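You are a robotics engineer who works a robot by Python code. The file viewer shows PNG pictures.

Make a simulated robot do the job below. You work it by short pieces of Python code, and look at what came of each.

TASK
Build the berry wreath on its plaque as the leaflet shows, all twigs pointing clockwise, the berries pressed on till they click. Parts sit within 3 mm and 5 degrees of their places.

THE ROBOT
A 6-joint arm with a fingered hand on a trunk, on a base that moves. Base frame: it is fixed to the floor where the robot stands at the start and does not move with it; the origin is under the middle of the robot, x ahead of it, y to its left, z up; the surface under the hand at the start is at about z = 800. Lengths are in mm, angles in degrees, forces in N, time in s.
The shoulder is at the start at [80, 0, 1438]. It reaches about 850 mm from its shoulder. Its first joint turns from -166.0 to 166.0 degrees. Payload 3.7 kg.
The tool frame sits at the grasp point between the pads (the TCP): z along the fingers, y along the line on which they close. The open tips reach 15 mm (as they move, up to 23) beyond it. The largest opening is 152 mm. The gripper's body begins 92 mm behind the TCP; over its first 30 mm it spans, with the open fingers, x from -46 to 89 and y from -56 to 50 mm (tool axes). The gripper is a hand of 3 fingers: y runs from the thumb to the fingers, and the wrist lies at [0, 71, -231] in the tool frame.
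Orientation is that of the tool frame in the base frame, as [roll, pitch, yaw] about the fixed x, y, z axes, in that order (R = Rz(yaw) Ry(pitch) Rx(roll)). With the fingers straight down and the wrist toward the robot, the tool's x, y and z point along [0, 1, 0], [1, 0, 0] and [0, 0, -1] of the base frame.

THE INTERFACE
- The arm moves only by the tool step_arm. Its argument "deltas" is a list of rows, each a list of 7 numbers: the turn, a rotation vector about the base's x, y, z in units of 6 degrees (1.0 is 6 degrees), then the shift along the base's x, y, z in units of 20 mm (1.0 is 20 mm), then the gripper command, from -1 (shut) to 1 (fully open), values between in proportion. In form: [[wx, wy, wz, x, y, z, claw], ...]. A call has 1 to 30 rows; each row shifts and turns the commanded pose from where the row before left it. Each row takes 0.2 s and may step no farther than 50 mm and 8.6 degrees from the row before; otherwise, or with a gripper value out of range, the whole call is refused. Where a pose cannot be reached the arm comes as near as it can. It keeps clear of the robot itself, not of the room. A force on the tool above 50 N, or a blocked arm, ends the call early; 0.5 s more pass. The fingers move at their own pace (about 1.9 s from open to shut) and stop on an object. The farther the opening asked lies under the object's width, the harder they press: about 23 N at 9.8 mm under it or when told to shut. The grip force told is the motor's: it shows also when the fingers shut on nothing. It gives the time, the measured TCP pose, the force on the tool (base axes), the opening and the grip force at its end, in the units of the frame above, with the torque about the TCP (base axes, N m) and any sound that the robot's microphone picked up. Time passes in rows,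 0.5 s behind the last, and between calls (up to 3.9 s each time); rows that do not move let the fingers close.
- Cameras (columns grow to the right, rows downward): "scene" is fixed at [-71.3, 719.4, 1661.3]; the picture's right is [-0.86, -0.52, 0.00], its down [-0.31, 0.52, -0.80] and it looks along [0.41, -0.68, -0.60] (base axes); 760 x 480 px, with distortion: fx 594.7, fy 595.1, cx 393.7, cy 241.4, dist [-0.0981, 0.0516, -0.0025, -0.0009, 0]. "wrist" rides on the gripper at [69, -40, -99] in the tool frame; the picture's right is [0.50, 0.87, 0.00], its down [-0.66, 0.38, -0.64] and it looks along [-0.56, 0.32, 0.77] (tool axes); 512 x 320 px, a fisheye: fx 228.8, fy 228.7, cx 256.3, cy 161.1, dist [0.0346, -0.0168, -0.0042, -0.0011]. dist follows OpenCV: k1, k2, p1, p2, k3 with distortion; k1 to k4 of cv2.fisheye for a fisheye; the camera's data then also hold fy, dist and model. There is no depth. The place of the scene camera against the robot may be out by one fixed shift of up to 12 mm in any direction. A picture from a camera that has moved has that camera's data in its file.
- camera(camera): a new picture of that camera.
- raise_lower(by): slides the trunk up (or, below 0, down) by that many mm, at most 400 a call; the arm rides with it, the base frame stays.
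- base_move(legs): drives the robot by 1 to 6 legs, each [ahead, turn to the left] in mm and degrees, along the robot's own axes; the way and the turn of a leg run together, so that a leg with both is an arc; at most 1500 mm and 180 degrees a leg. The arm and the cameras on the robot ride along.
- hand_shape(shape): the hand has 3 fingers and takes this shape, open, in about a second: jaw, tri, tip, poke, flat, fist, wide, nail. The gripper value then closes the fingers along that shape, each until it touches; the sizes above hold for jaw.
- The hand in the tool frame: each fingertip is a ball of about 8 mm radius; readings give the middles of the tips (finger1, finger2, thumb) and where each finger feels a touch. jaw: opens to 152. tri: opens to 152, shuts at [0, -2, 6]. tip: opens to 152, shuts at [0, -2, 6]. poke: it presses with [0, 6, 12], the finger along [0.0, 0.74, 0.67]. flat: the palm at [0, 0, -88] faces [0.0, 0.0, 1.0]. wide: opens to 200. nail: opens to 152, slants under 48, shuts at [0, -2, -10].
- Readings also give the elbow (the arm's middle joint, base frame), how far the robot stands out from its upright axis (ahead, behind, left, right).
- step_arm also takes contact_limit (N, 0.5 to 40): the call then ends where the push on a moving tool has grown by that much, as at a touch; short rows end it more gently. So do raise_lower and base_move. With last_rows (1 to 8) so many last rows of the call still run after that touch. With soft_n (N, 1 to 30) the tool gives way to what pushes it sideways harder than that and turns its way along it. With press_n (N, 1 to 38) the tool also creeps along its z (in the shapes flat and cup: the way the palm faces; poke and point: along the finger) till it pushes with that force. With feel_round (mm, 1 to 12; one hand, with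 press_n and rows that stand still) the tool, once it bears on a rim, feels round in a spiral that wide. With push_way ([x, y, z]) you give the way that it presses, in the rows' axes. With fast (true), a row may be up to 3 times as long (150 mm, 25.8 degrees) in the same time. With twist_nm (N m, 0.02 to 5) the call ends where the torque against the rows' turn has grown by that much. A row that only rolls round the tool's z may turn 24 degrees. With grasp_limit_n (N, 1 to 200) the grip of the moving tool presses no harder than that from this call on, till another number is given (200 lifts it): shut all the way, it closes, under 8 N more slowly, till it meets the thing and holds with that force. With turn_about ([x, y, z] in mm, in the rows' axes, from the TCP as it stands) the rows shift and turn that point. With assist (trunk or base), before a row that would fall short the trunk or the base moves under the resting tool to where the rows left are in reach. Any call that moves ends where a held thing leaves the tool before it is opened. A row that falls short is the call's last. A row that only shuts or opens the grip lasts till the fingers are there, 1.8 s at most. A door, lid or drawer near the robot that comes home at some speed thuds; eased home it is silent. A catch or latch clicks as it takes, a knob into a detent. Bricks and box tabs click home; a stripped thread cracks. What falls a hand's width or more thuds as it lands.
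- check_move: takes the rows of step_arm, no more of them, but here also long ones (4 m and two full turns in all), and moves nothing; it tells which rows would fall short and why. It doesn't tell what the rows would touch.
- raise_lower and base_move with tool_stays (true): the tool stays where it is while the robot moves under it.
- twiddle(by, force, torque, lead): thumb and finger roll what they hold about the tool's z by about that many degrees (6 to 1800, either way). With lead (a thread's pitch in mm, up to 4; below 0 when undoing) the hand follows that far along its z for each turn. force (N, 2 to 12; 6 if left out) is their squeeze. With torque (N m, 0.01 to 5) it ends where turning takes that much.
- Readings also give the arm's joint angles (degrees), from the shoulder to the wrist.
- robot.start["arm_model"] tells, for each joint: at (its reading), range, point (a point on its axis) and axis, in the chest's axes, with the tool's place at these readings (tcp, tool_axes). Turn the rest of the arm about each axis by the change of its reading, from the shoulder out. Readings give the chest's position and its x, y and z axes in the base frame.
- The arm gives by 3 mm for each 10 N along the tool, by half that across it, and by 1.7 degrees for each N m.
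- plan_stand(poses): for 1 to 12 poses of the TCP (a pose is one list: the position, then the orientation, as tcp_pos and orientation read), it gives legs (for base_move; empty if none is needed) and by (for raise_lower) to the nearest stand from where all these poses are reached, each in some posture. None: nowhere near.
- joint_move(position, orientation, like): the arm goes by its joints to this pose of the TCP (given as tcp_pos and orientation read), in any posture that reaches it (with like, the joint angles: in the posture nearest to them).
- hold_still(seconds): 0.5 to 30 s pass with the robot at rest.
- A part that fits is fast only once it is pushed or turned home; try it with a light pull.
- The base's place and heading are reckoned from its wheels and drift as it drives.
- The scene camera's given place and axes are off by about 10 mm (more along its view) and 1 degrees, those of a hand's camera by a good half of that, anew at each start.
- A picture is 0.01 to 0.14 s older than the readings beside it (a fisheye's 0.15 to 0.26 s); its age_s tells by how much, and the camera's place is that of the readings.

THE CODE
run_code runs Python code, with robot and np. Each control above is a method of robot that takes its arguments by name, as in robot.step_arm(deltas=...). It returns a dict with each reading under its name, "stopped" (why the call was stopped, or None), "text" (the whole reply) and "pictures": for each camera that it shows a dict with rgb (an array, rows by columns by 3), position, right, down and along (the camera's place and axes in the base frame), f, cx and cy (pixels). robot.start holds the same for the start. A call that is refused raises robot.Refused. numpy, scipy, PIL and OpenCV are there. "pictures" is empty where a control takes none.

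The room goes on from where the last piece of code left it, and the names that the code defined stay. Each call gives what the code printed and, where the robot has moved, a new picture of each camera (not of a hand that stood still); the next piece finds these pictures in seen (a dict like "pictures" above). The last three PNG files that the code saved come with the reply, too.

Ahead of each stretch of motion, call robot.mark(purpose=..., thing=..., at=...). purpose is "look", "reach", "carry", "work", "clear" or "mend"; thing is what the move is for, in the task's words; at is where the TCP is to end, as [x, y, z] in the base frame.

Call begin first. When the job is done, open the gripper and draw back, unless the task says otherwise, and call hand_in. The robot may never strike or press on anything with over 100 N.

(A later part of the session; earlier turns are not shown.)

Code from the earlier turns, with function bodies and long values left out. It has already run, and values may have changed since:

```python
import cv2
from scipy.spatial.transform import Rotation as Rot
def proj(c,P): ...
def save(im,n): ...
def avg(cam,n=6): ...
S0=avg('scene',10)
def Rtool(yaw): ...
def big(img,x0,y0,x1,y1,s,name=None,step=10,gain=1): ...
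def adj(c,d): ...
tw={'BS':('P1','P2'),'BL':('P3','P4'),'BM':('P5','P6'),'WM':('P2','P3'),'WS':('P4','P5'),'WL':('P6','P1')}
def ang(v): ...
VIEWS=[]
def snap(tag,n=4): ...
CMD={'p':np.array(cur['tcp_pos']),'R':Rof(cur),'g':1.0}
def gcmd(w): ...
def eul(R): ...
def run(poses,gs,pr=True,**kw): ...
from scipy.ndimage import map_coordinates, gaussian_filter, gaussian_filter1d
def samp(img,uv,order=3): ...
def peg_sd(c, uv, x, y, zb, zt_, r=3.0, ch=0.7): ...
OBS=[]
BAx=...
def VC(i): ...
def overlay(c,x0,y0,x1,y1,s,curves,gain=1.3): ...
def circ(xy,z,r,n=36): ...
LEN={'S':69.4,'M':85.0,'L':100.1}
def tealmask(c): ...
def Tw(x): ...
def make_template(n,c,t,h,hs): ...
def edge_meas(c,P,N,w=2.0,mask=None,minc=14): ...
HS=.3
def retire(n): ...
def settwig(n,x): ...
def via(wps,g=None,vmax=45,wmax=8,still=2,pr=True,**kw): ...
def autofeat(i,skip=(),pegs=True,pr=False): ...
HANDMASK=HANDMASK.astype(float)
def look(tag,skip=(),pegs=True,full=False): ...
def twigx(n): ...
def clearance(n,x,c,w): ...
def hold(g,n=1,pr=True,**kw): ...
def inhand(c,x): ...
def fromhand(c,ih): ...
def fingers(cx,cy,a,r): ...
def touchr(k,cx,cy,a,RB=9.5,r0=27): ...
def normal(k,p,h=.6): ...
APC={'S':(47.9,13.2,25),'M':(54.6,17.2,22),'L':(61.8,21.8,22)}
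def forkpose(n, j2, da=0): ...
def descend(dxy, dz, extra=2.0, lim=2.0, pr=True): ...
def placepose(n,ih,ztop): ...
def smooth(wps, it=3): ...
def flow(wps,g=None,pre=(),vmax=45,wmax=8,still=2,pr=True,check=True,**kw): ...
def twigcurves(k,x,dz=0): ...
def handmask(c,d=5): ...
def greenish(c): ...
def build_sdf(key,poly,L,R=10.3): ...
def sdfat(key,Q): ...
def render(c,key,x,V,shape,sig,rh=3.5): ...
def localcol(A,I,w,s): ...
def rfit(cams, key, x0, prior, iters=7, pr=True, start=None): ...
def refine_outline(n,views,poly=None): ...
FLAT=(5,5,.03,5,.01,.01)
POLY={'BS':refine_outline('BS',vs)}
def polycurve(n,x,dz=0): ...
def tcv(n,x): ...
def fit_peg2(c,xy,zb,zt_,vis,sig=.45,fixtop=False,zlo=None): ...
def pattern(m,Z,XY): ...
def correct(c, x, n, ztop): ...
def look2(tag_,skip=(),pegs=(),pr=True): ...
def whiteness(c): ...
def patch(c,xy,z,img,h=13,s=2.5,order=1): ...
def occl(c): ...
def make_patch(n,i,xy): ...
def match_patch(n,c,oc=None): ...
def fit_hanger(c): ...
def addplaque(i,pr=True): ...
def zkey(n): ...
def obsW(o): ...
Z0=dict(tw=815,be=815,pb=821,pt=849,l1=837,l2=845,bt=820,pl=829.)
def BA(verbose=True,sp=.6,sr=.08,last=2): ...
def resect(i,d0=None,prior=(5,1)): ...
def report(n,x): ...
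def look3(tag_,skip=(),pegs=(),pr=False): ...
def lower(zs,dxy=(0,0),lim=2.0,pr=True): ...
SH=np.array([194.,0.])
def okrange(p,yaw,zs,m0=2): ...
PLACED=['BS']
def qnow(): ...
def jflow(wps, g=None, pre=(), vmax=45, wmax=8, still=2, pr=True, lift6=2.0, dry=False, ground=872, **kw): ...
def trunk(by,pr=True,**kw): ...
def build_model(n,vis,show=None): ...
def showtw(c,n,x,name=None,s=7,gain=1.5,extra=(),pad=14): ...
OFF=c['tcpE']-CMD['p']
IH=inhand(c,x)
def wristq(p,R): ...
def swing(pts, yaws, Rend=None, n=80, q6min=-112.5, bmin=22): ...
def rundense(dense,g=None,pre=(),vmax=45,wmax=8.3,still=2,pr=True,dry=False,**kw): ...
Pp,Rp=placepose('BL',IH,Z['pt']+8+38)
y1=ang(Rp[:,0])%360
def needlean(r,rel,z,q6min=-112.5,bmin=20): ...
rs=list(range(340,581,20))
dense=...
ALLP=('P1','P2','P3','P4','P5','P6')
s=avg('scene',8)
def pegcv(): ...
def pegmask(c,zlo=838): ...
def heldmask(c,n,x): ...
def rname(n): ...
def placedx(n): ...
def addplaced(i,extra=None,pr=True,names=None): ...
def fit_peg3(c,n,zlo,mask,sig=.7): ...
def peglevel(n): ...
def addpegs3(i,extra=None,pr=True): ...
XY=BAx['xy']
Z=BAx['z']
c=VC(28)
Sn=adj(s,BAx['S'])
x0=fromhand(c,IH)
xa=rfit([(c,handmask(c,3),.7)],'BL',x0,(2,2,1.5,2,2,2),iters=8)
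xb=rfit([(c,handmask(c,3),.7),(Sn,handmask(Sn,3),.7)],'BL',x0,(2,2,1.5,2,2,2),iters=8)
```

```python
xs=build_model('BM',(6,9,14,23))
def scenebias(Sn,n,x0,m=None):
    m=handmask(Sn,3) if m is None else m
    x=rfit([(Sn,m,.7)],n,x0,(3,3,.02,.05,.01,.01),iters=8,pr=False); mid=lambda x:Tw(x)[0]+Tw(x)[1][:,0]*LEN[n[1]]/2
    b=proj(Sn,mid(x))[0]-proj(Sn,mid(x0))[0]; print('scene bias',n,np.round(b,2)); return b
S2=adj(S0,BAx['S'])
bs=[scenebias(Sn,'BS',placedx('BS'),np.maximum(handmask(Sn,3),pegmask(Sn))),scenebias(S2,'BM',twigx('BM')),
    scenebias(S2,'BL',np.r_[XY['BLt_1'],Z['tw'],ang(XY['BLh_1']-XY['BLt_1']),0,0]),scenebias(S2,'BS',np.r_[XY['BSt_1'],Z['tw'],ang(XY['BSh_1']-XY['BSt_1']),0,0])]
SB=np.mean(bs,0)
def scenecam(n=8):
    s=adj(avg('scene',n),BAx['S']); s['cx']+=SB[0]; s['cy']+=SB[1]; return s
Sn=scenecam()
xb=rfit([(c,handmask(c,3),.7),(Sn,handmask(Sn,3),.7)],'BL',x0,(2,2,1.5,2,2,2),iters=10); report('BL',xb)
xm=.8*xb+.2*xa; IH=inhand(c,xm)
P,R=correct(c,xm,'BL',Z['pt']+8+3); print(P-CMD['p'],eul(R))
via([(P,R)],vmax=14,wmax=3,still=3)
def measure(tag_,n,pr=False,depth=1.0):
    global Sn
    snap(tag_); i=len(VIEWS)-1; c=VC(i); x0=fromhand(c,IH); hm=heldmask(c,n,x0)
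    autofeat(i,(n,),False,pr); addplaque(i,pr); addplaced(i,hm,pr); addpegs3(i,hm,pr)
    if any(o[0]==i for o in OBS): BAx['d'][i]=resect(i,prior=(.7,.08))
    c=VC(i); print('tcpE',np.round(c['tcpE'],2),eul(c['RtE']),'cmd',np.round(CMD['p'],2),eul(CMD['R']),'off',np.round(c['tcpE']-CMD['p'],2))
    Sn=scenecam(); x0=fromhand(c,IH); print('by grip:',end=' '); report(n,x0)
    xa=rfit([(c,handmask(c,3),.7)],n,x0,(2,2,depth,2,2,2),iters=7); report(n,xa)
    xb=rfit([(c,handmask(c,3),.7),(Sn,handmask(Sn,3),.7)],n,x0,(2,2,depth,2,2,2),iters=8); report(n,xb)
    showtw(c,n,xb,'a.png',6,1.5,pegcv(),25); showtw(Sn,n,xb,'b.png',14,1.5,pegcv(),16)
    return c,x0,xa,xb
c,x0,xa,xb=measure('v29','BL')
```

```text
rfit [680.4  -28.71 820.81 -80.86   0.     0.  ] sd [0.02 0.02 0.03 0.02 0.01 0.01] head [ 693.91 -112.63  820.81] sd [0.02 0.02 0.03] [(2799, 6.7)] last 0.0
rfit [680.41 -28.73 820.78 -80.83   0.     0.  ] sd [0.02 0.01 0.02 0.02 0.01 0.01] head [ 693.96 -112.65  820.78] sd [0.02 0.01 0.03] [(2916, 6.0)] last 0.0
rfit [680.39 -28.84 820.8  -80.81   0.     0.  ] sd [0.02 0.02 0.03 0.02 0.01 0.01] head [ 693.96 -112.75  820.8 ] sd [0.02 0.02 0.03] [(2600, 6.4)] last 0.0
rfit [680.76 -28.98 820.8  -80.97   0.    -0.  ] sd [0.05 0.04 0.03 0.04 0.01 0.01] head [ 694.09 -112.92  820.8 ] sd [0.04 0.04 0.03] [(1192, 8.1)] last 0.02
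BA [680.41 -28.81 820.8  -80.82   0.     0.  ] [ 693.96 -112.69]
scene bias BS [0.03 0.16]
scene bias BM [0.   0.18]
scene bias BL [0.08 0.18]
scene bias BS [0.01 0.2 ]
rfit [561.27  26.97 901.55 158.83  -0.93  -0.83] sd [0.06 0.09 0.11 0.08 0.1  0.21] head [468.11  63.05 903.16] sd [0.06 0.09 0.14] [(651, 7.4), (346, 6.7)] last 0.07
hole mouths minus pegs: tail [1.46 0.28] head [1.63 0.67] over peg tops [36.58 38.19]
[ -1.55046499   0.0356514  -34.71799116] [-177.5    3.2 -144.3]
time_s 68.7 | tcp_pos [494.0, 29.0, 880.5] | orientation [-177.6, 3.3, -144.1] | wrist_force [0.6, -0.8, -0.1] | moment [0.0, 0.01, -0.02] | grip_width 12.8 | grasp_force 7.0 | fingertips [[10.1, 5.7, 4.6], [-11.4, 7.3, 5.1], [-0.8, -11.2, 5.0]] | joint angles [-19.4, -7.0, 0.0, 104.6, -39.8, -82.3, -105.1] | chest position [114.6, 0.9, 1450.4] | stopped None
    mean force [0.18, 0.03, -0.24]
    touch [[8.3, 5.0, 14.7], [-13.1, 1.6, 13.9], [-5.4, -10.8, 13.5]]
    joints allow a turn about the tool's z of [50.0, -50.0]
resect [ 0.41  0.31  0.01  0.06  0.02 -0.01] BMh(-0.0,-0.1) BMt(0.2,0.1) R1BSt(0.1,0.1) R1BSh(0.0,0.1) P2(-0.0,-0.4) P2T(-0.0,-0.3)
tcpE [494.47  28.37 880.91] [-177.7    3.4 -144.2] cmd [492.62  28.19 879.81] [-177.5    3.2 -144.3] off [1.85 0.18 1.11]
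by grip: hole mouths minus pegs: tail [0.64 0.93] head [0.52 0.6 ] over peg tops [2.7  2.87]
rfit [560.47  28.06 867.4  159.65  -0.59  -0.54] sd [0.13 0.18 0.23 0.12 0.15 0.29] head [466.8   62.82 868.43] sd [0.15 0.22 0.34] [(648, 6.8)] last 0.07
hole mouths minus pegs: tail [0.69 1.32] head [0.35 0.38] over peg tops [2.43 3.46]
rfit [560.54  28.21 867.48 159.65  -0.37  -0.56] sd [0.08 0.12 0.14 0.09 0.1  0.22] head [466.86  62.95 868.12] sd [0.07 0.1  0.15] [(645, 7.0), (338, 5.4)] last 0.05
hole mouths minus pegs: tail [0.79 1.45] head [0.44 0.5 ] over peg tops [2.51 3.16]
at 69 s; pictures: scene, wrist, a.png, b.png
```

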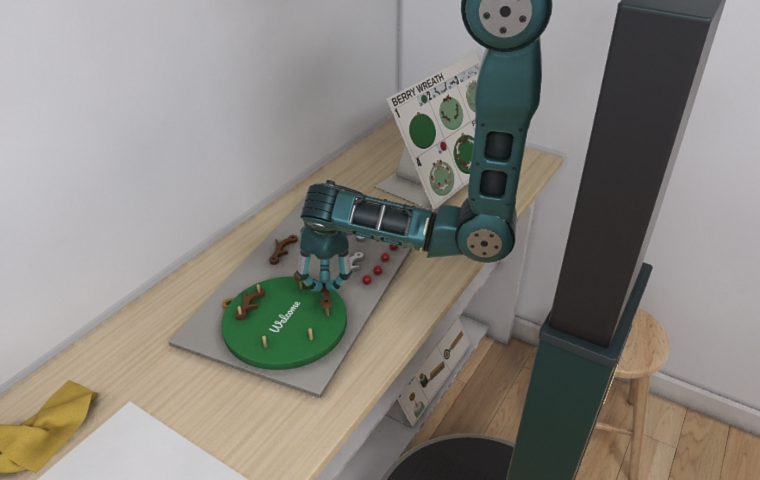

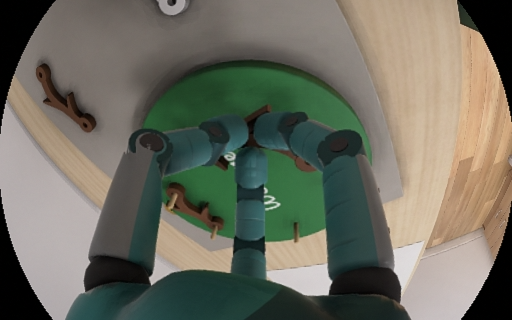

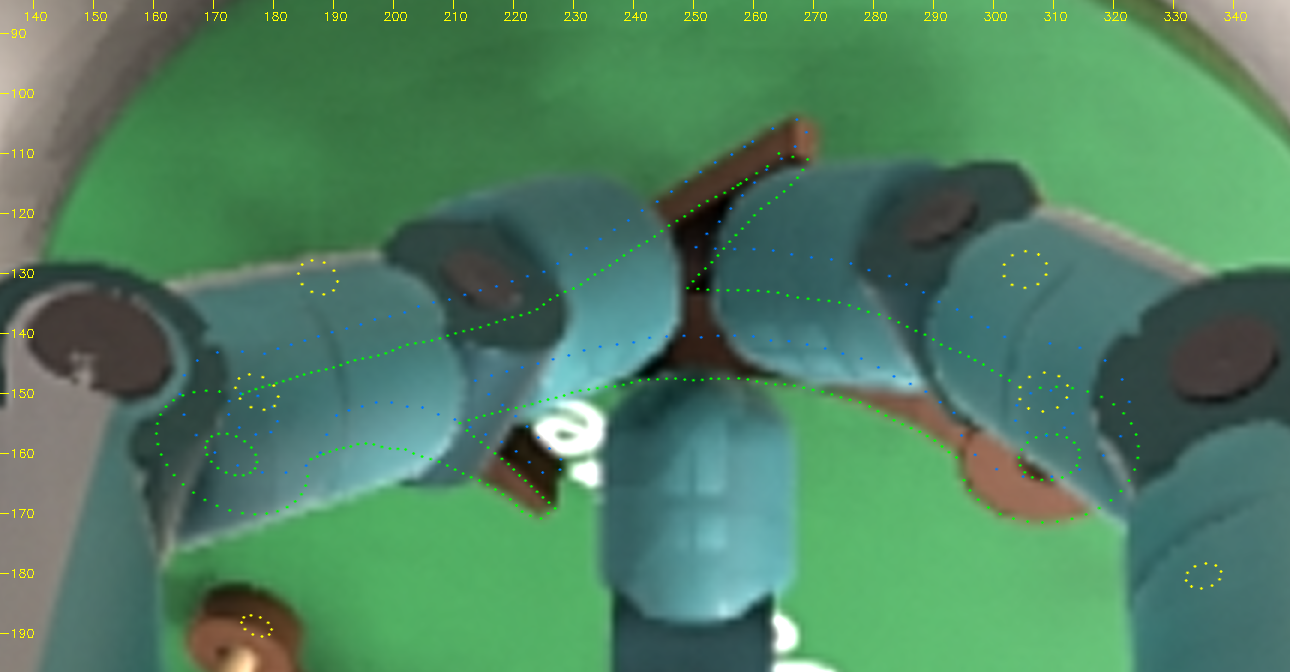

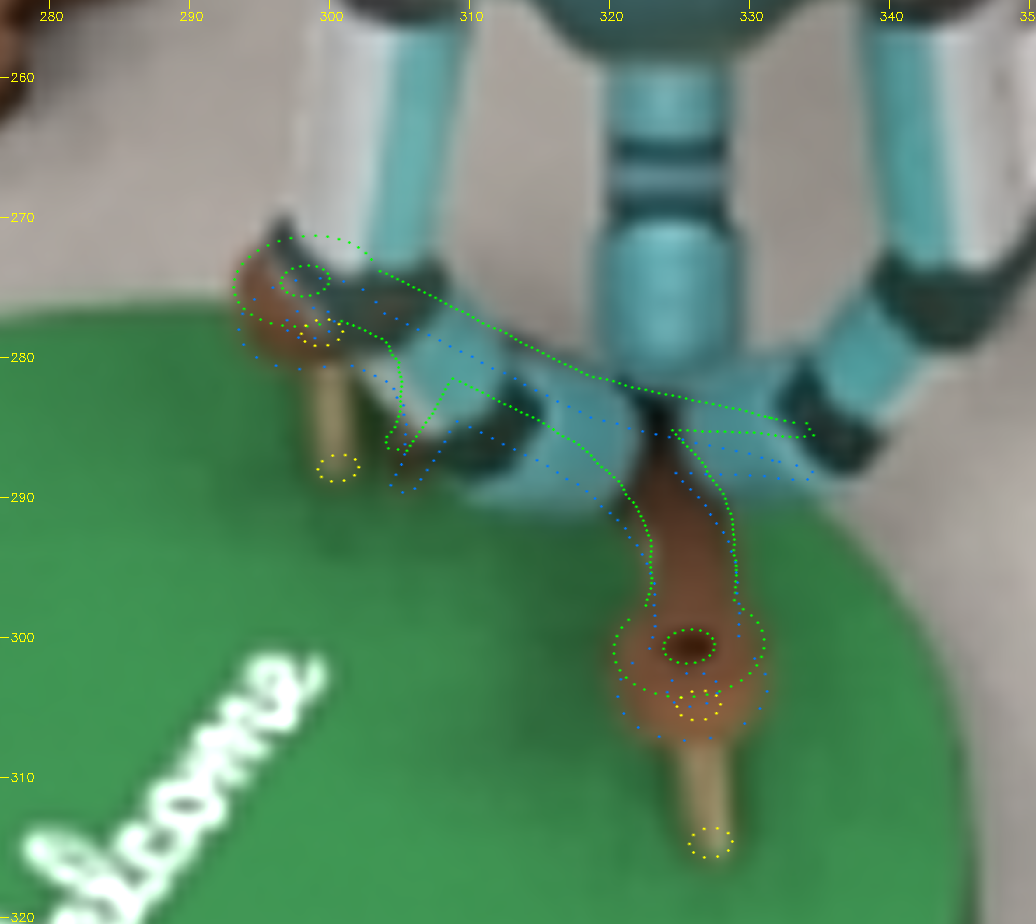

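```python
xm=.7*xb+.15*xa+.15*x0; IH=inhand(c,xm)
P,R=correct(c,xm,'BL',Z['pt']+8+1.5); print(P-CMD['p'],eul(R))
via([(P,R)],vmax=3,wmax=1)
c,x0,xa,xb=measure('v30','BL')
```

```text
[-0.80560421 -0.52565167 -1.21478437] [-176.9    3.  -144.7]
time_s 69.4 | tcp_pos [492.8, 28.0, 878.0] | orientation [-176.9, 2.9, -144.6] | wrist_force [-0.3, 0.4, 0.5] | moment [-0.01, -0.01, 0.01] | grip_width 12.8 | grasp_force 6.5 | fingertips [[10.1, 5.7, 4.6], [-11.4, 7.3, 5.1], [-0.8, -11.2, 5.0]] | joint angles [-20.2, -7.0, 0.0, 104.0, -40.9, -82.8, -104.1] | chest position [114.5, 1.0, 1450.4] | stopped None
    mean force [0.36, -0.47, -0.12]
    touch [[7.9, 4.1, 14.3], [-12.5, 2.1, 14.2], [-5.4, -10.7, 13.4]]
    joints allow a turn about the tool's z of [50.0, -50.0]
resect [ 0.42 -0.18  0.77  0.09  0.01 -0.1 ] BMh(0.0,-0.1) R1BSt(-0.1,0.1) R1BSh(0.2,0.3) P2(0.2,-0.7) P2T(0.2,-0.8)
tcpE [493.72  28.   879.43] [-177.     3.  -144.6] cmd [491.81  27.66 878.59] [-176.9    3.  -144.7] off [1.91 0.34 0.84]
by grip: hole mouths minus pegs: tail [0.03 0.1 ] head [0.02 0.07] over peg tops [1.15 1.13]
rfit [559.71  27.05 866.03 159.35  -0.38   0.71] sd [0.13 0.2  0.23 0.12 0.15 0.24] head [466.21  62.28 866.69] sd [0.13 0.19 0.32] [(632, 6.9)] last 0.05
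hole mouths minus pegs: tail [-0.11  0.13] head [-0.28 -0.33] over peg tops [1.06 1.72]
rfit [559.59  26.87 866.32 159.22  -0.14   0.73] sd [0.09 0.13 0.15 0.1  0.11 0.21] head [466.18  62.33 866.56] sd [0.07 0.1  0.16] [(630, 6.9), (326, 5.3)] last 0.03
hole mouths minus pegs: tail [-0.2  -0.06] head [-0.28 -0.29] over peg tops [1.35 1.59]
at 69 s; pictures: scene, wrist, a.png, b.png
```

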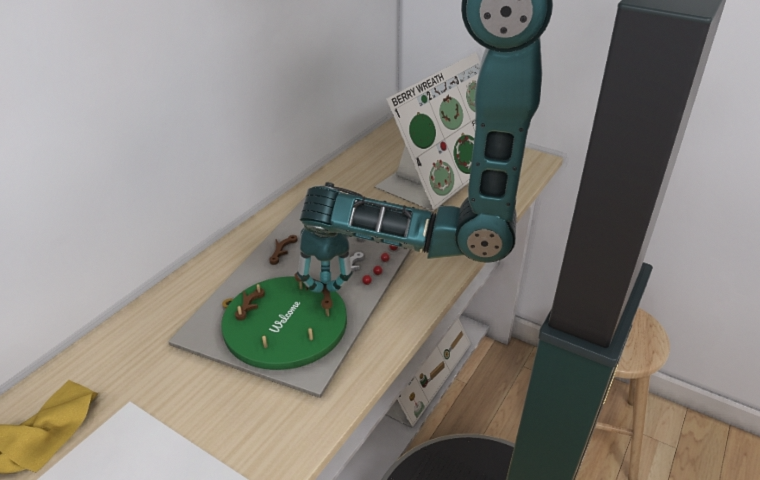

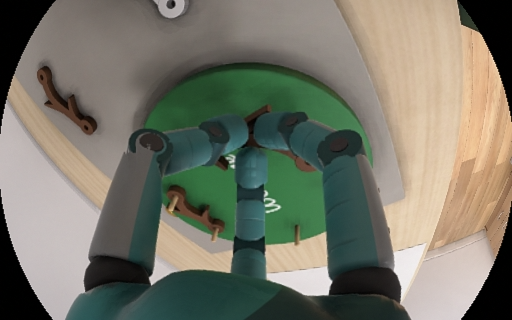

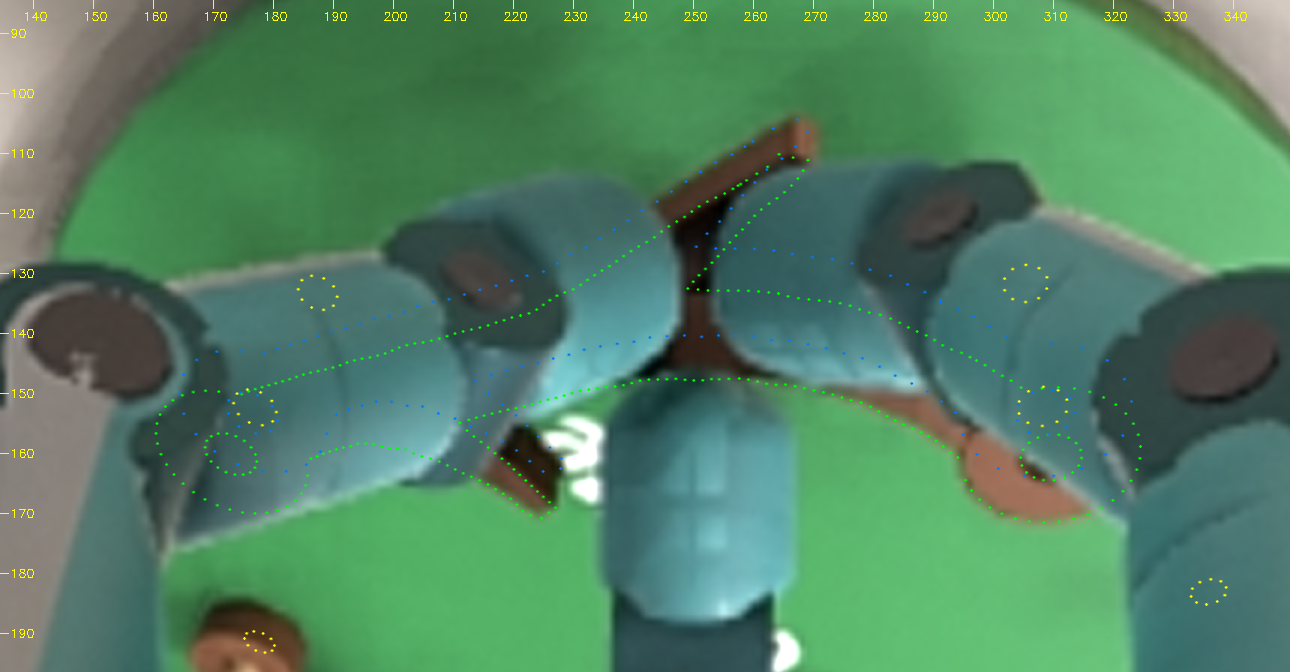

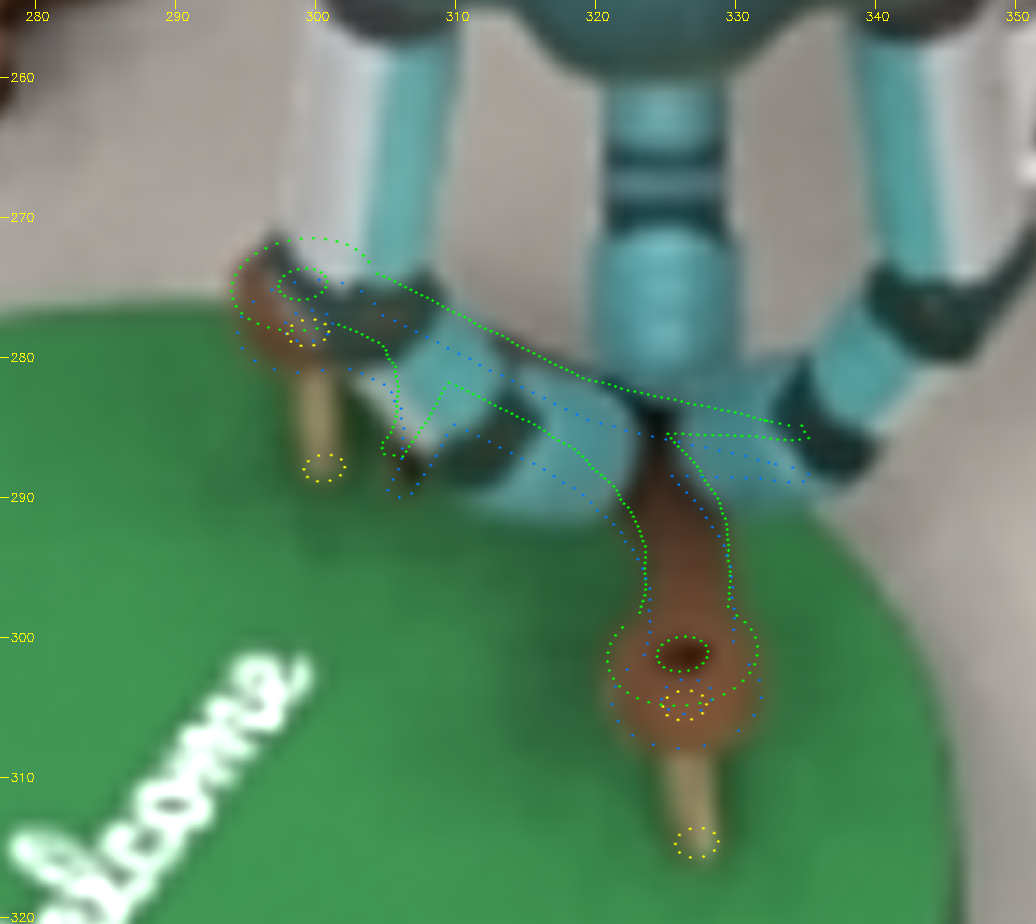

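```python
def gripchange(a,b,n):
    # how much the held twig's picture changed between two views
    x=fromhand(a,IH); m=(heldmask(a,n,x)>0)&(handmask(a,3)<.5)&(handmask(b,3)<.5)
    xa_=rfit([(a,handmask(a,3),.7)],n,x,(2,2,1,2,2,2),iters=5,pr=False); xb_=rfit([(b,np.maximum(handmask(b,3),pegmask(b,fromhand(b,IH)[2])),.7)],n,fromhand(b,IH),(2,2,1,2,2,2),iters=6,pr=False)
    ua=proj(a,polycurve(n,xa_)); ub=proj(b,polycurve(n,xb_)); vis=samp(handmask(a,3),ua,0)<.5
    d=np.linalg.norm(ua-ub,axis=1)[vis].max(); print('grip change px',round(d,2)); return d
def insert(n,c,x,zseat):
    REF=c; rep=Tw(x)[0]+Tw(x)[1][:,0]*LEN[n[1]]/2; a,b=tw[n]; dxy=((BAx['xy'][a]+BAx['xy'][b])/2-rep[:2])*.6; gap=rep[2]-8-BAx['z']['pt']
    r=lower(list(gap+np.array([-.8,-.2,.4,1,1.6,2.4,3.4,4.8,6,6])),dxy)
    snap(n+'_in'); c2=VC(len(VIEWS)-1); d=gripchange(REF,c2,n)
    save(np.vstack([big(REF['rgb'],150,95,340,185,6,None,10,1.6),big(c2['rgb'],150,95,340,185,6,None,10,1.6)]),'a.png')
    if r['stopped'] or d>1.0: print('halted'); return False
    left=rep[2]-gap-6-zseat; k=int(np.ceil((left-1.5)/4))
    r=lower(list(np.linspace(0,left-1.5,k+1)[1:])+list(left+np.arange(-.8,2.1,.7)),lim=2.5)
    return True
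ok=insert('BL',c,.7*xb+.3*x0,Z['l1'])
snap('v32'); c=VC(len(VIEWS)-1); print(np.round(fromhand(c,IH),2)); Sn=scenecam(4)
save(overlay(Sn,285,262,345,325,14,[],1.5),'b.png')
```

```text
time_s 71.6 | tcp_pos [493.0, 27.2, 871.8] | orientation [-176.9, 2.9, -144.6] | wrist_force [-0.5, -1.1, -0.6] | moment [-0.01, 0.02, -0.02] | grip_width 12.8 | grasp_force 7.3 | fingertips [[10.1, 5.7, 4.6], [-11.4, 7.3, 5.1], [-0.8, -11.2, 5.0]] | joint angles [-20.3, -6.9, 0.0, 102.4, -41.1, -81.7, -103.1] | chest position [114.5, 1.0, 1450.4] | stopped None
    touch [[8.5, 6.1, 13.8], [-12.8, 1.1, 13.5], [-4.9, -11.5, 13.3]]
    joints allow a turn about the tool's z of [50.0, -50.0]
grip change px 0.37
time_s 74.1 | tcp_pos [492.9, 27.4, 850.8] | orientation [-176.9, 2.9, -144.5] | wrist_force [0.5, 0.7, 0.6] | moment [0.05, -0.01, -0.01] | grip_width 12.8 | grasp_force 7.7 | fingertips [[10.1, 5.7, 4.6], [-11.4, 7.3, 5.1], [-0.8, -11.2, 5.0]] | joint angles [-20.1, -6.7, 0.0, 97.8, -41.5, -78.2, -100.1] | chest position [114.4, 0.9, 1450.4] | stopped stopped in row 10: the force on the tool changed by as much as was asked; the commanded pose now lies on the row's line, as far along as the tool got
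    touch [[7.5, 5.8, 13.5], [-13.4, 2.3, 14.1], [-4.9, -11.5, 13.4]]
    joints allow a turn about the tool's z of [60.0, -50.0]
    stopped in row 10 the force on the tool changed by as much as was asked; the commanded pose now lies on the row's line, as far along as the tool got
[558.76  26.47 838.03 159.21   0.03   0.31]
at 74 s; pictures: scene, wrist, a.png, b.png
```

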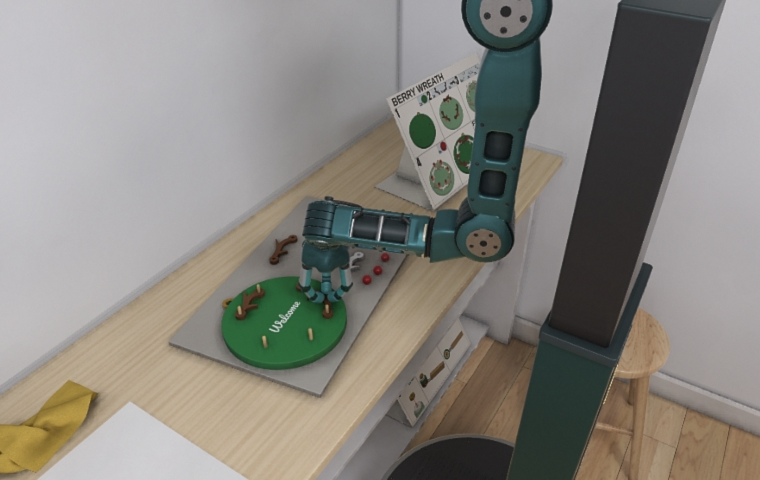

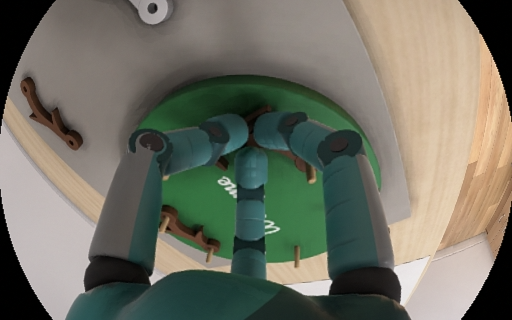

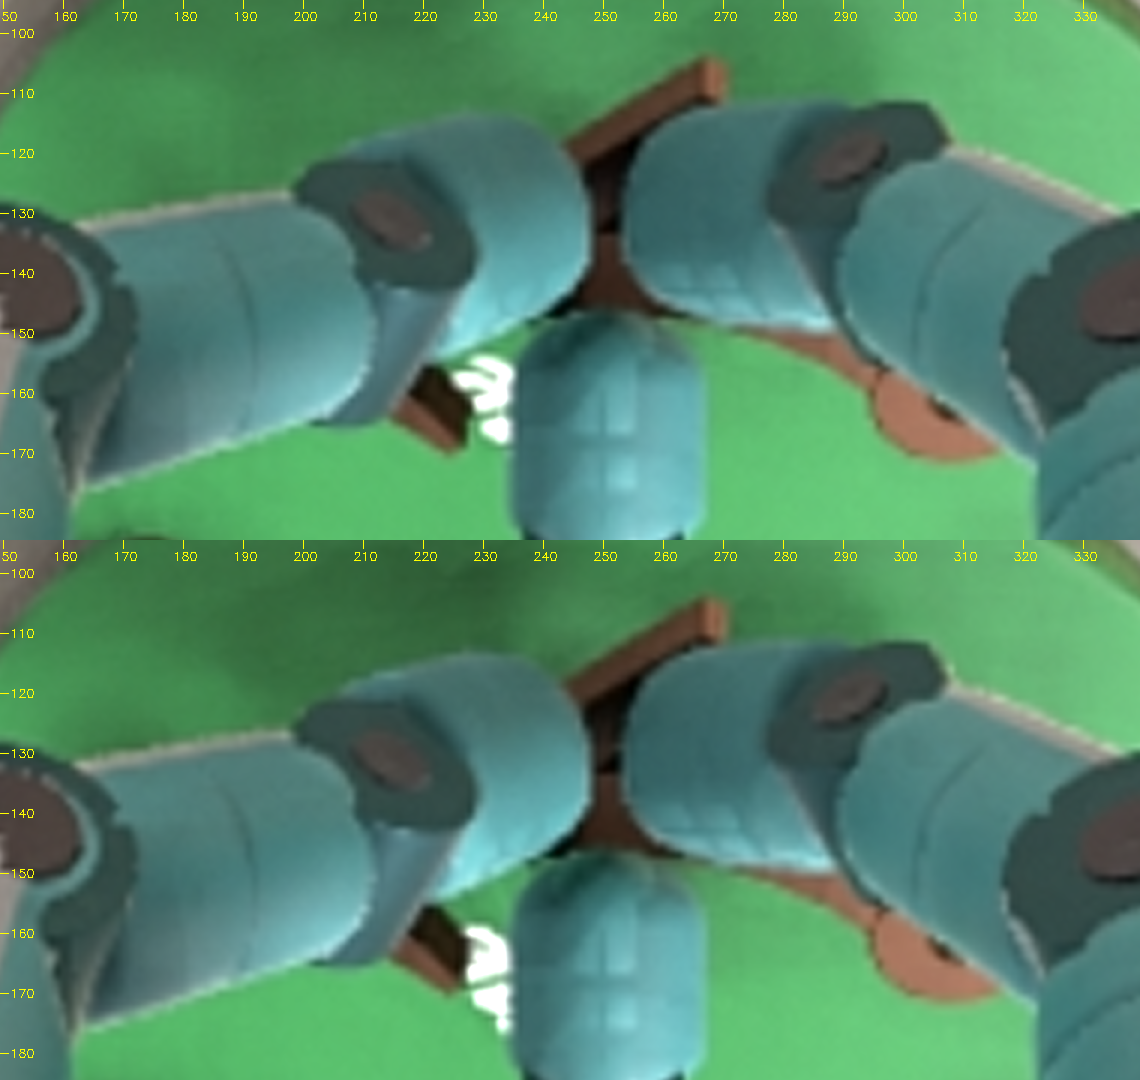

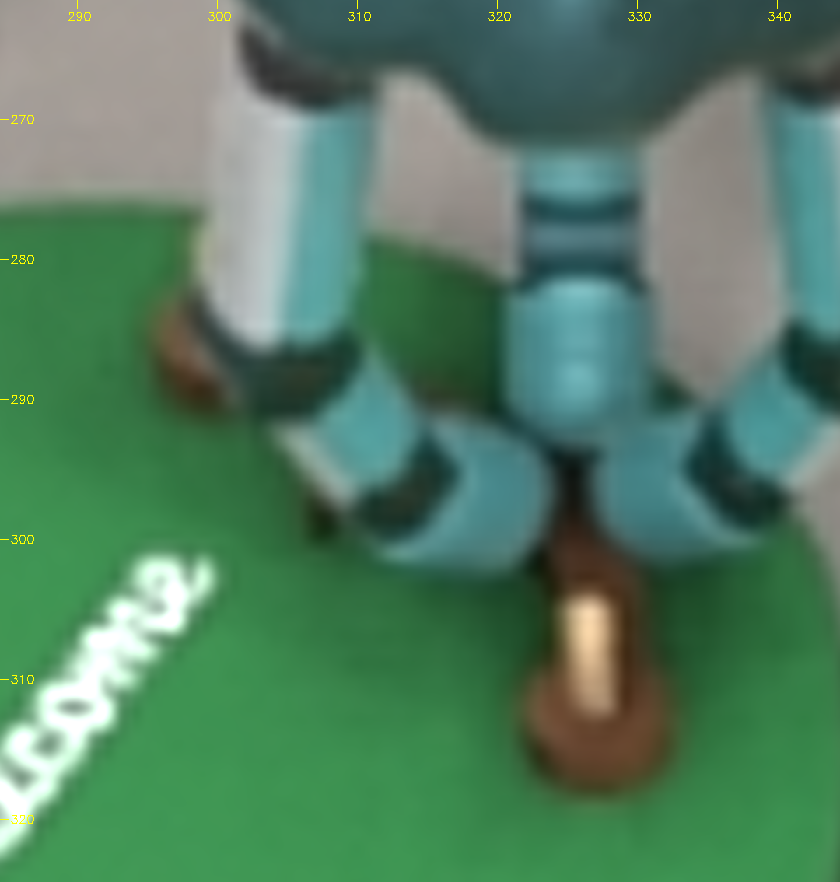

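```python
def release(n,h=42,w=30):
    p0=CMD['p'].copy(); R=CMD['R']
    robot.mark(purpose='clear',thing=NAME[n],at=list(np.round(p0+[0,0,h])))
    r=run([(p0+[0,0,dz],R) for dz in (0,.7,2,9,24,h)],gcmd(w))
    if n[0] in 'BW':
        for e in 'th': BAx['xy'].pop(n+e,None)
        PLACED.append(n)
    return r
NAME={'BS':'short brown twig','BL':'long brown twig','BM':'medium brown twig','WS':'short white twig','WL':'long white twig','WM':'medium white twig'}
release('BL')
p,yaw=forkpose('BM',1); print(p,yaw)
robot.mark(purpose='reach',thing=NAME['BM'],at=[p[0],p[1],828])
r=flow([(np.r_[p,901]-[1,-.3,0],yaw)],still=0)
r=trunk(-60)
def look4(tag_,skip=(),pr=False,extra=None):
    snap(tag_); i=len(VIEWS)-1; autofeat(i,skip,False,pr); addplaque(i,pr); addplaced(i,extra,pr); addpegs3(i,extra,pr)
    if any(o[0]==i for o in OBS): BAx['d'][i]=resect(i,prior=(.7*VIEWS[i].get('loose',1),.08))
    c=VC(i); print('tcpE',np.round(c['tcpE'],2),eul(c['RtE']),'cmd',np.round(CMD['p'],2),eul(CMD['R']),'off',np.round(c['tcpE']-CMD['p'],2))
    return c
c=look4('v33',('BM',),True)
x=rfit([(c,handmask(c,5),.7)],'BM',twigx('BM'),FLAT); clearance('BM',x,c,30); print(np.round(twigx('BM'),2))
showtw(c,'BM',x,'a.png'); Sn=scenecam(4); save(overlay(Sn,215,265,355,375,8,[],1.4),'b.png')
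```

```text
time_s 76.4 | tcp_pos [491.0, 26.3, 891.9] | orientation [-176.9, 2.9, -144.5] | wrist_force [-0.1, -0.3, 0.1] | moment [0.0, -0.01, -0.02] | grip_width 28.7 | grasp_force 0.1 | fingertips [[19.6, 12.4, 5.8], [-20.0, 12.3, 6.2], [1.2, -22.8, 6.6]] | joint angles [-20.2, -7.2, 0.0, 107.1, -40.7, -84.9, -106.0] | chest position [114.3, 0.9, 1450.4] | stopped None
    joints allow a turn about the tool's z of [50.0, -50.0]
[706.09693655 -79.9683791 ] -148.820950618016
time_s 78.2 | tcp_pos [704.4, -81.2, 902.0] | orientation [-179.9, -0.3, -148.7] | wrist_force [0.4, -0.5, -0.9] | moment [-0.02, -0.04, -0.01] | grip_width 28.8 | grasp_force 0.1 | fingertips [[19.6, 12.4, 5.8], [-20.0, 12.3, 6.2], [1.2, -22.8, 6.6]] | joint angles [2.3, 33.2, 0.0, 53.0, -36.0, -66.2, -114.6] | chest position [114.7, 0.8, 1450.4] | stopped None
    joints allow a turn about the tool's z of [30.0, -40.0]
time_s 79.5 | tcp_pos [703.3, -79.3, 842.8] | orientation [-179.8, -0.2, -148.7] | wrist_force [-0.5, 0.5, -0.3] | moment [-0.03, 0.0, -0.02] | grip_width 28.8 | grasp_force 0.0 | fingertips [[19.6, 12.4, 5.8], [-20.0, 12.3, 6.2], [1.2, -22.8, 6.6]] | joint angles [2.2, 33.2, 0.0, 52.5, -36.2, -65.8, -114.1] | chest position [112.7, 0.7, 1393.4] | stopped None
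features []
33 []
tcpE [703.68 -79.57 842.73] [-179.8   -0.1 -148.7] cmd [705.1  -79.67 841.  ] [-180.     0.  -148.8] off [-1.41  0.1   1.73]
rfit [678.67 -28.26 820.85 -80.99   0.    -0.  ] sd [0.03 0.02 0.03 0.03 0.01 0.01] head [ 691.98 -112.21  820.85] sd [0.02 0.02 0.03] [(1823, 5.3)] last 0.03
clearance f1,f2,thumb [5.1, 4.2, 3.1] centre [54.6 16.7 21.9]
[680.41 -28.81 820.8  -80.82   0.     0.  ]
at 79 s; pictures: scene, wrist, a.png, b.png
```

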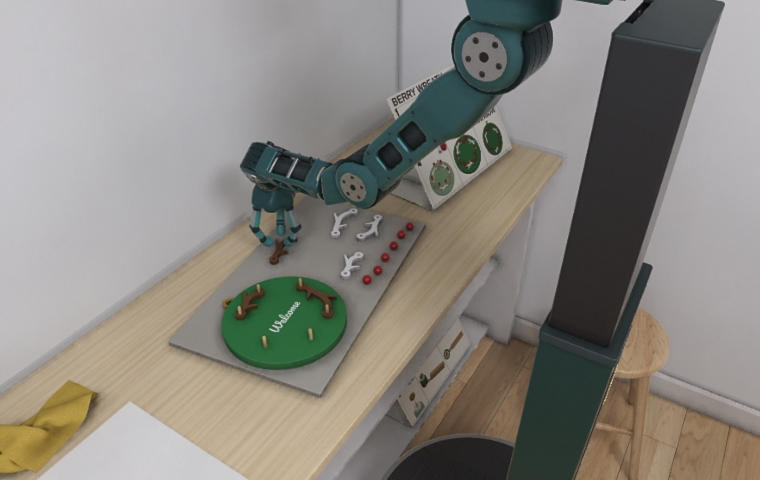

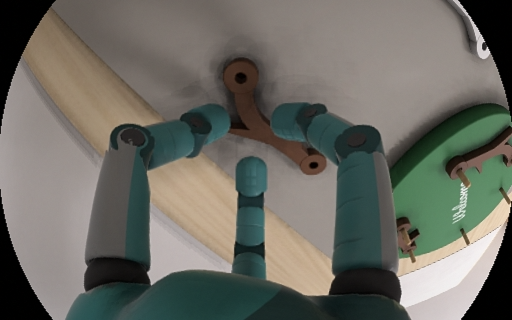

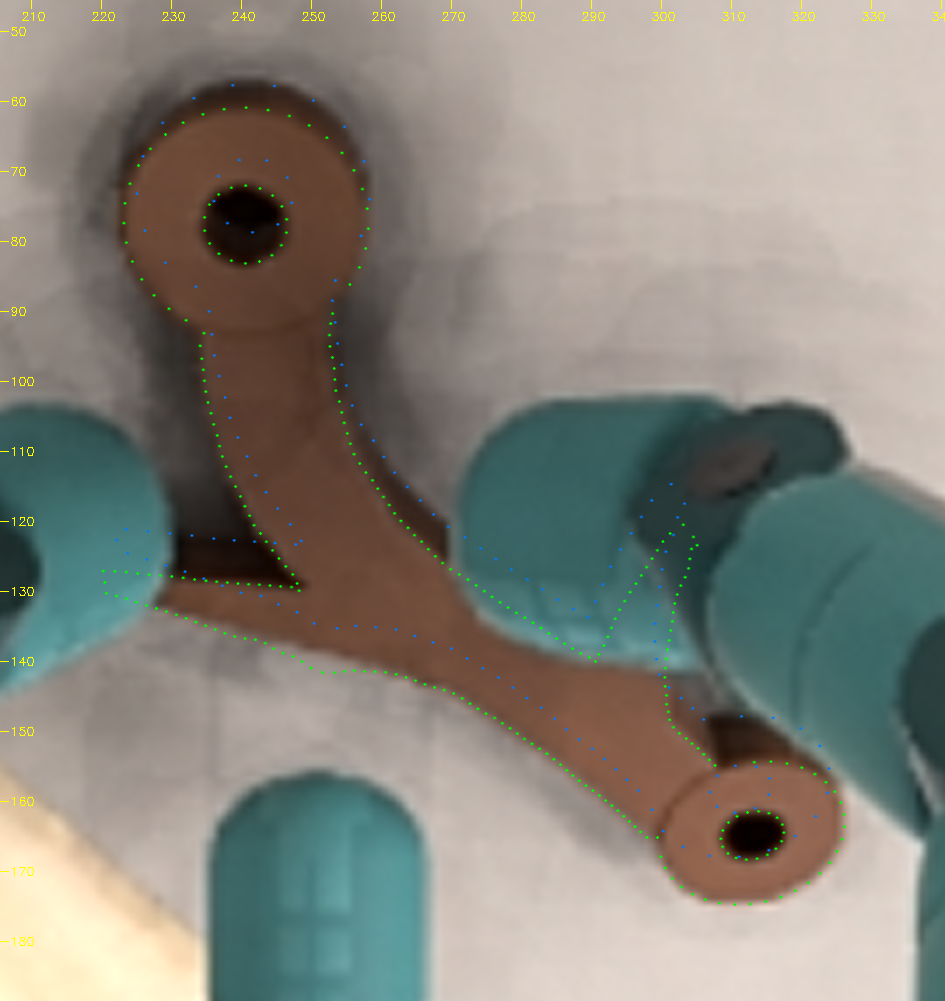

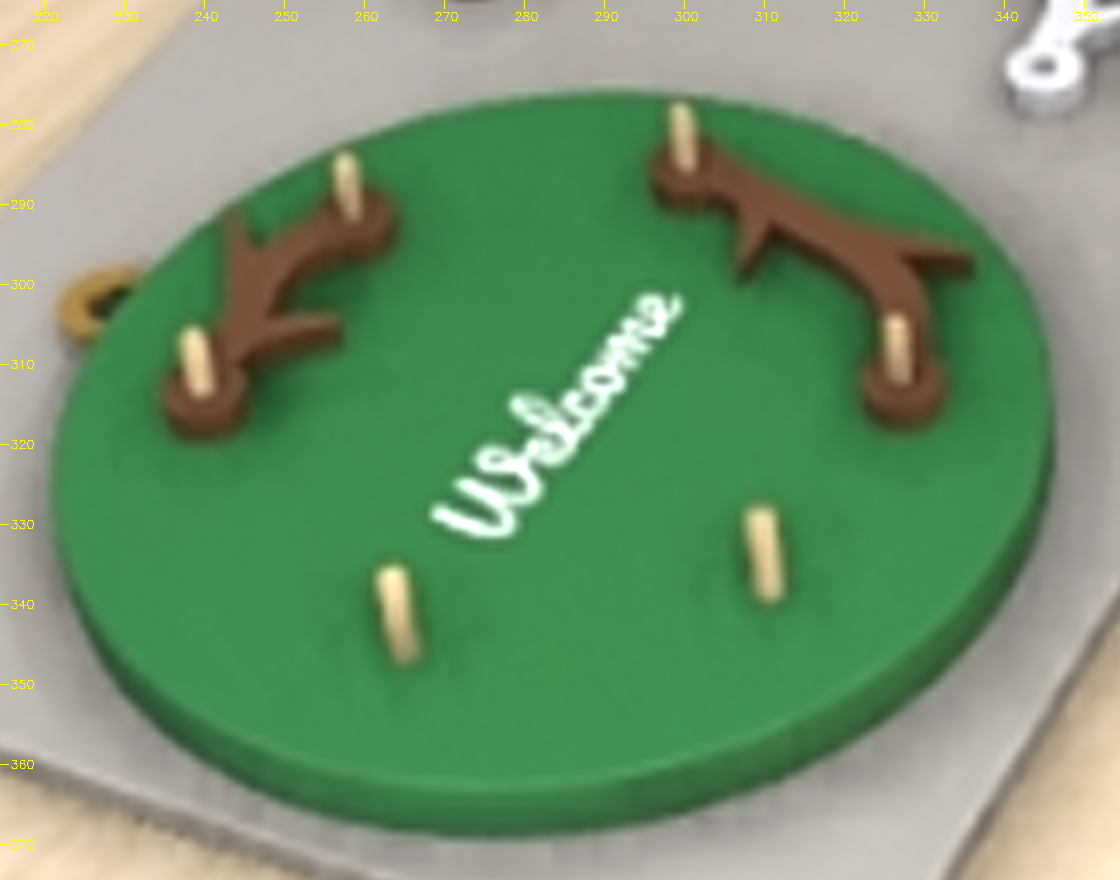

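```python
def touchup(n,c,x):
    # re-measure only edges whose side wall is hidden in this view
    k=n[1]; Q=POLY[n].copy(); o,R=Tw(x)
    for w in (2.2,1.6,1.4):
        T=gaussian_filter1d(np.roll(Q,-1,0)-np.roll(Q,1,0),1,axis=0,mode='wrap'); T/=np.linalg.norm(T,axis=1)[:,None]; N=np.c_[-T[:,1],T[:,0]]
        P=o+np.c_[Q,np.full(len(Q),-HS)]@R.T; Nw=np.c_[N,np.zeros(len(Q))]@R.T; off,ok=edge_meas(c,P,Nw,w,np.maximum(tealmask(c),HANDMASK))
        d=c['position']-P; ok&=((d*Nw).sum(1)<0)&(np.minimum(np.hypot(*Q.T),np.hypot(Q[:,0]-LEN[k],Q[:,1]))>11.3)
        Q=Q+N*(gaussian_filter1d(np.where(ok,off,0),1.2,mode='wrap')/(gaussian_filter1d(ok*1.,1.2,mode='wrap')+.1))[:,None]
    POLY[n]=Q; build_sdf(n,Q,LEN[k])
touchup('BM',c,x); x=rfit([(c,handmask(c,5),.7)],'BM',x,FLAT)
def grasp(n,c,x):
    global OFF
    o,R=Tw(x); cx,cy,a=APC[n[1]]; want=o+R@np.array([cx,cy,0]); OFF=c['tcpE']-CMD['p']; h=c['tcpE'][2]-x[2]
    r=descend(want[:2]-c['tcpE'][:2],h-7.4,extra=.8)
    snap(n+'_down'); c=VC(len(VIEWS)-1); x1=x.copy(); x1[2]=c['tcpE'][2]-7.7
    x1=rfit([(c,handmask(c,5),.7)],n,x1,(5,5,1,5,.01,.01)); clearance(n,x1,c,30); o,R=Tw(x1); rel=R.T@(c['tcpE']-o)
    if np.hypot(rel[0]-cx,rel[1]-cy)>2.2 or rel[2]>9.5: print('not closing'); return c,x1
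    retire(n); r=hold(-1.0,5,grasp_limit_n=7)
    snap(n+'_shut'); c=VC(len(VIEWS)-1); x1[2]=c['tcpE'][2]-8.3; x1=rfit([(c,handmask(c,5),.7)],n,x1,(5,5,1,5,.01,.01),iters=10)
    return c,x1
c,x=grasp('BM',c,x); showtw(c,'BM',x,'a.png',6)
```

```text
rfit [678.55 -28.29 820.89 -80.94   0.    -0.  ] sd [0.03 0.02 0.03 0.02 0.01 0.01] head [ 691.94 -112.23  820.88] sd [0.02 0.02 0.03] [(1813, 4.9)] last 0.0
time_s 81.5 | tcp_pos [705.1, -81.3, 828.0] | orientation [-179.8, -0.2, -148.7] | wrist_force [-0.7, -0.7, 0.5] | moment [0.02, 0.0, 0.01] | grip_width 28.9 | grasp_force 0.1 | fingertips [[20.8, 10.6, 6.8], [-20.0, 12.3, 6.2], [1.2, -22.8, 6.6]] | joint angles [2.3, 34.3, 0.0, 47.4, -37.4, -62.5, -111.5] | chest position [112.9, 0.7, 1393.4] | stopped stopped in row 7: the force on the tool changed by as much as was asked; the commanded pose now lies on the row's line, as far along as the tool got
    joints allow a turn about the tool's z of [20.0, -40.0]
    stopped in row 7 the force on the tool changed by as much as was asked; the commanded pose now lies on the row's line, as far along as the tool got
rfit [680.22 -28.97 821.35 -80.85   0.    -0.  ] sd [0.02 0.03 0.04 0.02 0.01 0.01] head [ 693.74 -112.89  821.34] sd [0.02 0.03 0.04] [(2334, 5.4)] last 0.01
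clearance f1,f2,thumb [5.2, 3.9, 3.5] centre [54.9 16.4  7.2]
time_s 83.2 | tcp_pos [705.1, -81.2, 828.0] | orientation [-179.8, -0.2, -148.7] | wrist_force [-0.3, 1.2, 0.4] | moment [-0.01, 0.04, 0.01] | grip_width 16.0 | grasp_force 6.8 | fingertips [[15.2, 8.2, 6.4], [-14.2, 8.1, 5.9], [0.1, -13.9, 4.7]] | joint angles [2.3, 34.3, 0.0, 47.3, -37.4, -62.5, -111.4] | chest position [112.8, 0.7, 1393.4] | stopped None
    mean force [-0.06, 0.22, 0.71]
    touch [[9.0, 7.0, 7.1], [-7.9, 7.4, 7.1], [2.2, -10.2, 6.9]]
    joints allow a turn about the tool's z of [20.0, -40.0]
rfit [681.55 -28.45 821.57 -83.68   0.    -0.  ] sd [0.03 0.03 0.05 0.03 0.01 0.01] head [ 690.91 -112.93  821.57] sd [0.02 0.03 0.05] [(1558, 5.6)] last 0.0
at 83 s; pictures: scene, wrist, a.png
```

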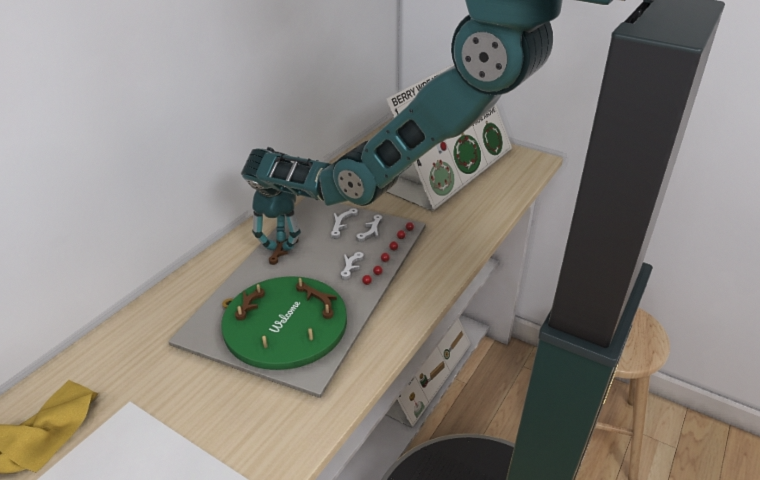

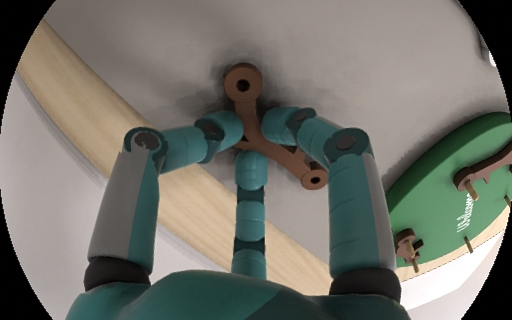

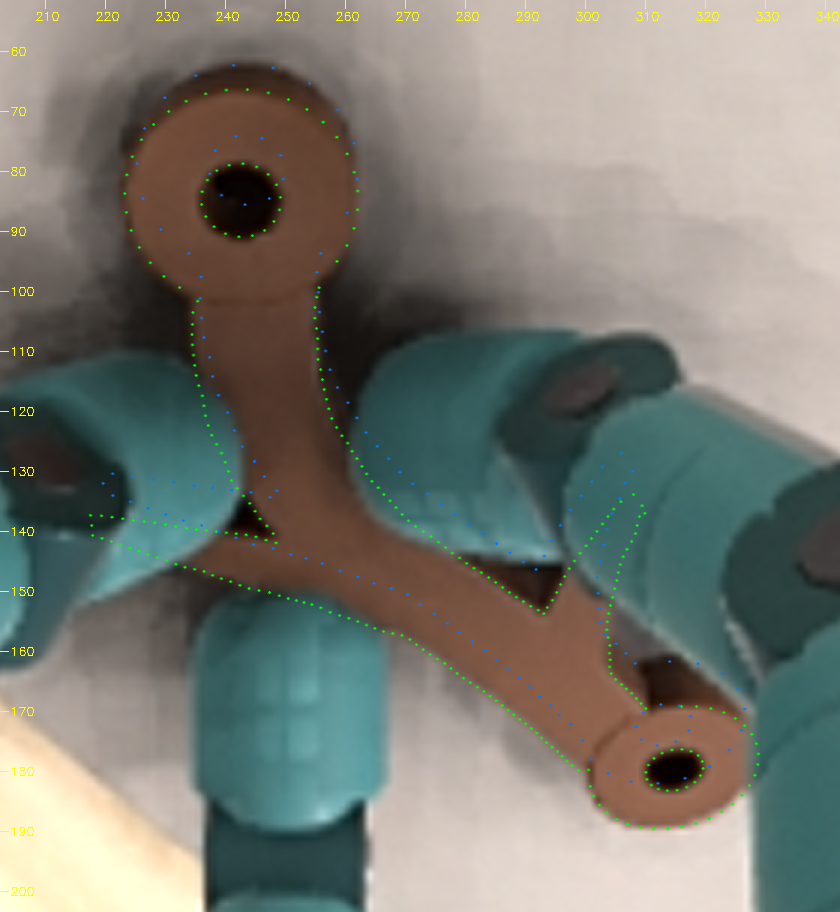

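```python
import inspect
n='BM'
IH=inhand(c,x); print(IH)
P,R=placepose(n,IH,Z['pt']+8+38); print(P,eul(R))
robot.mark(purpose='carry',thing=NAME[n],at=list(np.round(P)))
p0=CMD['p'].copy(); R0=CMD['R']
r=run([(p0+[0,0,dz],R0) for dz in (2,6,13,22)],-1)
r=trunk(57)
snap('BM_up'); c=VC(len(VIEWS)-1); x0=fromhand(c,IH); x0[2]-=6
x=rfit([(c,handmask(c,4),.7)],n,x0,(3,3,2,3,3,3),iters=9)
print(np.round(x0,2)); showtw(c,n,x,'a.png',6,1.5)
ih=inhand(c,x); print(ih)
```

```text
(array([-6.81074654, 56.77396924,  6.79891382]), array([[ 0.42128482, -0.90692406,  0.00280312],
       [-0.90692108, -0.42129182, -0.00271367],
       [ 0.00364203, -0.00139898, -0.99999239]]))
[481.39450992 181.84211566 909.94118769] [-179.8   -0.2  -20.1]
time_s 84.6 | tcp_pos [704.4, -81.4, 849.7] | orientation [179.7, 0.0, -148.8] | wrist_force [-0.3, -0.9, -0.8] | moment [-0.02, 0.0, 0.03] | grip_width 15.6 | grasp_force 6.5 | fingertips [[15.2, 8.2, 6.4], [-14.2, 8.1, 5.9], [0.3, -13.9, 6.4]] | joint angles [2.5, 33.0, 0.0, 54.8, -35.1, -67.4, -115.9] | chest position [112.9, 0.8, 1393.4] | stopped None
    touch [[8.7, 5.8, 7.0], [-8.1, 6.6, 7.1], [1.4, -11.4, 7.4]]
    joints allow a turn about the tool's z of [30.0, -40.0]
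time_s 85.8 | tcp_pos [704.2, -81.2, 906.9] | orientation [179.8, 0.0, -148.8] | wrist_force [-0.7, -0.1, 0.4] | moment [0.04, -0.02, 0.01] | grip_width 15.7 | grasp_force 7.6 | fingertips [[15.2, 8.2, 6.4], [-14.2, 8.1, 5.9], [0.3, -13.9, 6.4]] | joint angles [2.5, 32.9, 0.0, 55.3, -35.1, -67.7, -116.1] | chest position [113.0, 0.4, 1449.1] | stopped None
    touch [[9.2, 5.0, 7.4], [-7.8, 6.4, 6.5], [0.9, -10.5, 7.1]]
rfit [679.97 -30.25 895.32 -84.02  -2.3   10.39] sd [0.09 0.08 0.15 0.08 0.18 0.38] head [ 688.81 -114.72  898.73] sd [0.07 0.08 0.3 ] [(1458, 14.2)] last 0.09
[680.6  -28.66 894.01 -83.7    0.43   0.01]
(array([-5.44342319, 55.72261318, 11.48091108]), array([[ 0.42604847, -0.89286419,  0.14586376],
       [-0.9036331 , -0.41214943,  0.11653359],
       [-0.043931  , -0.18145628, -0.98241727]]))
at 86 s; pictures: scene, wrist, a.png
```

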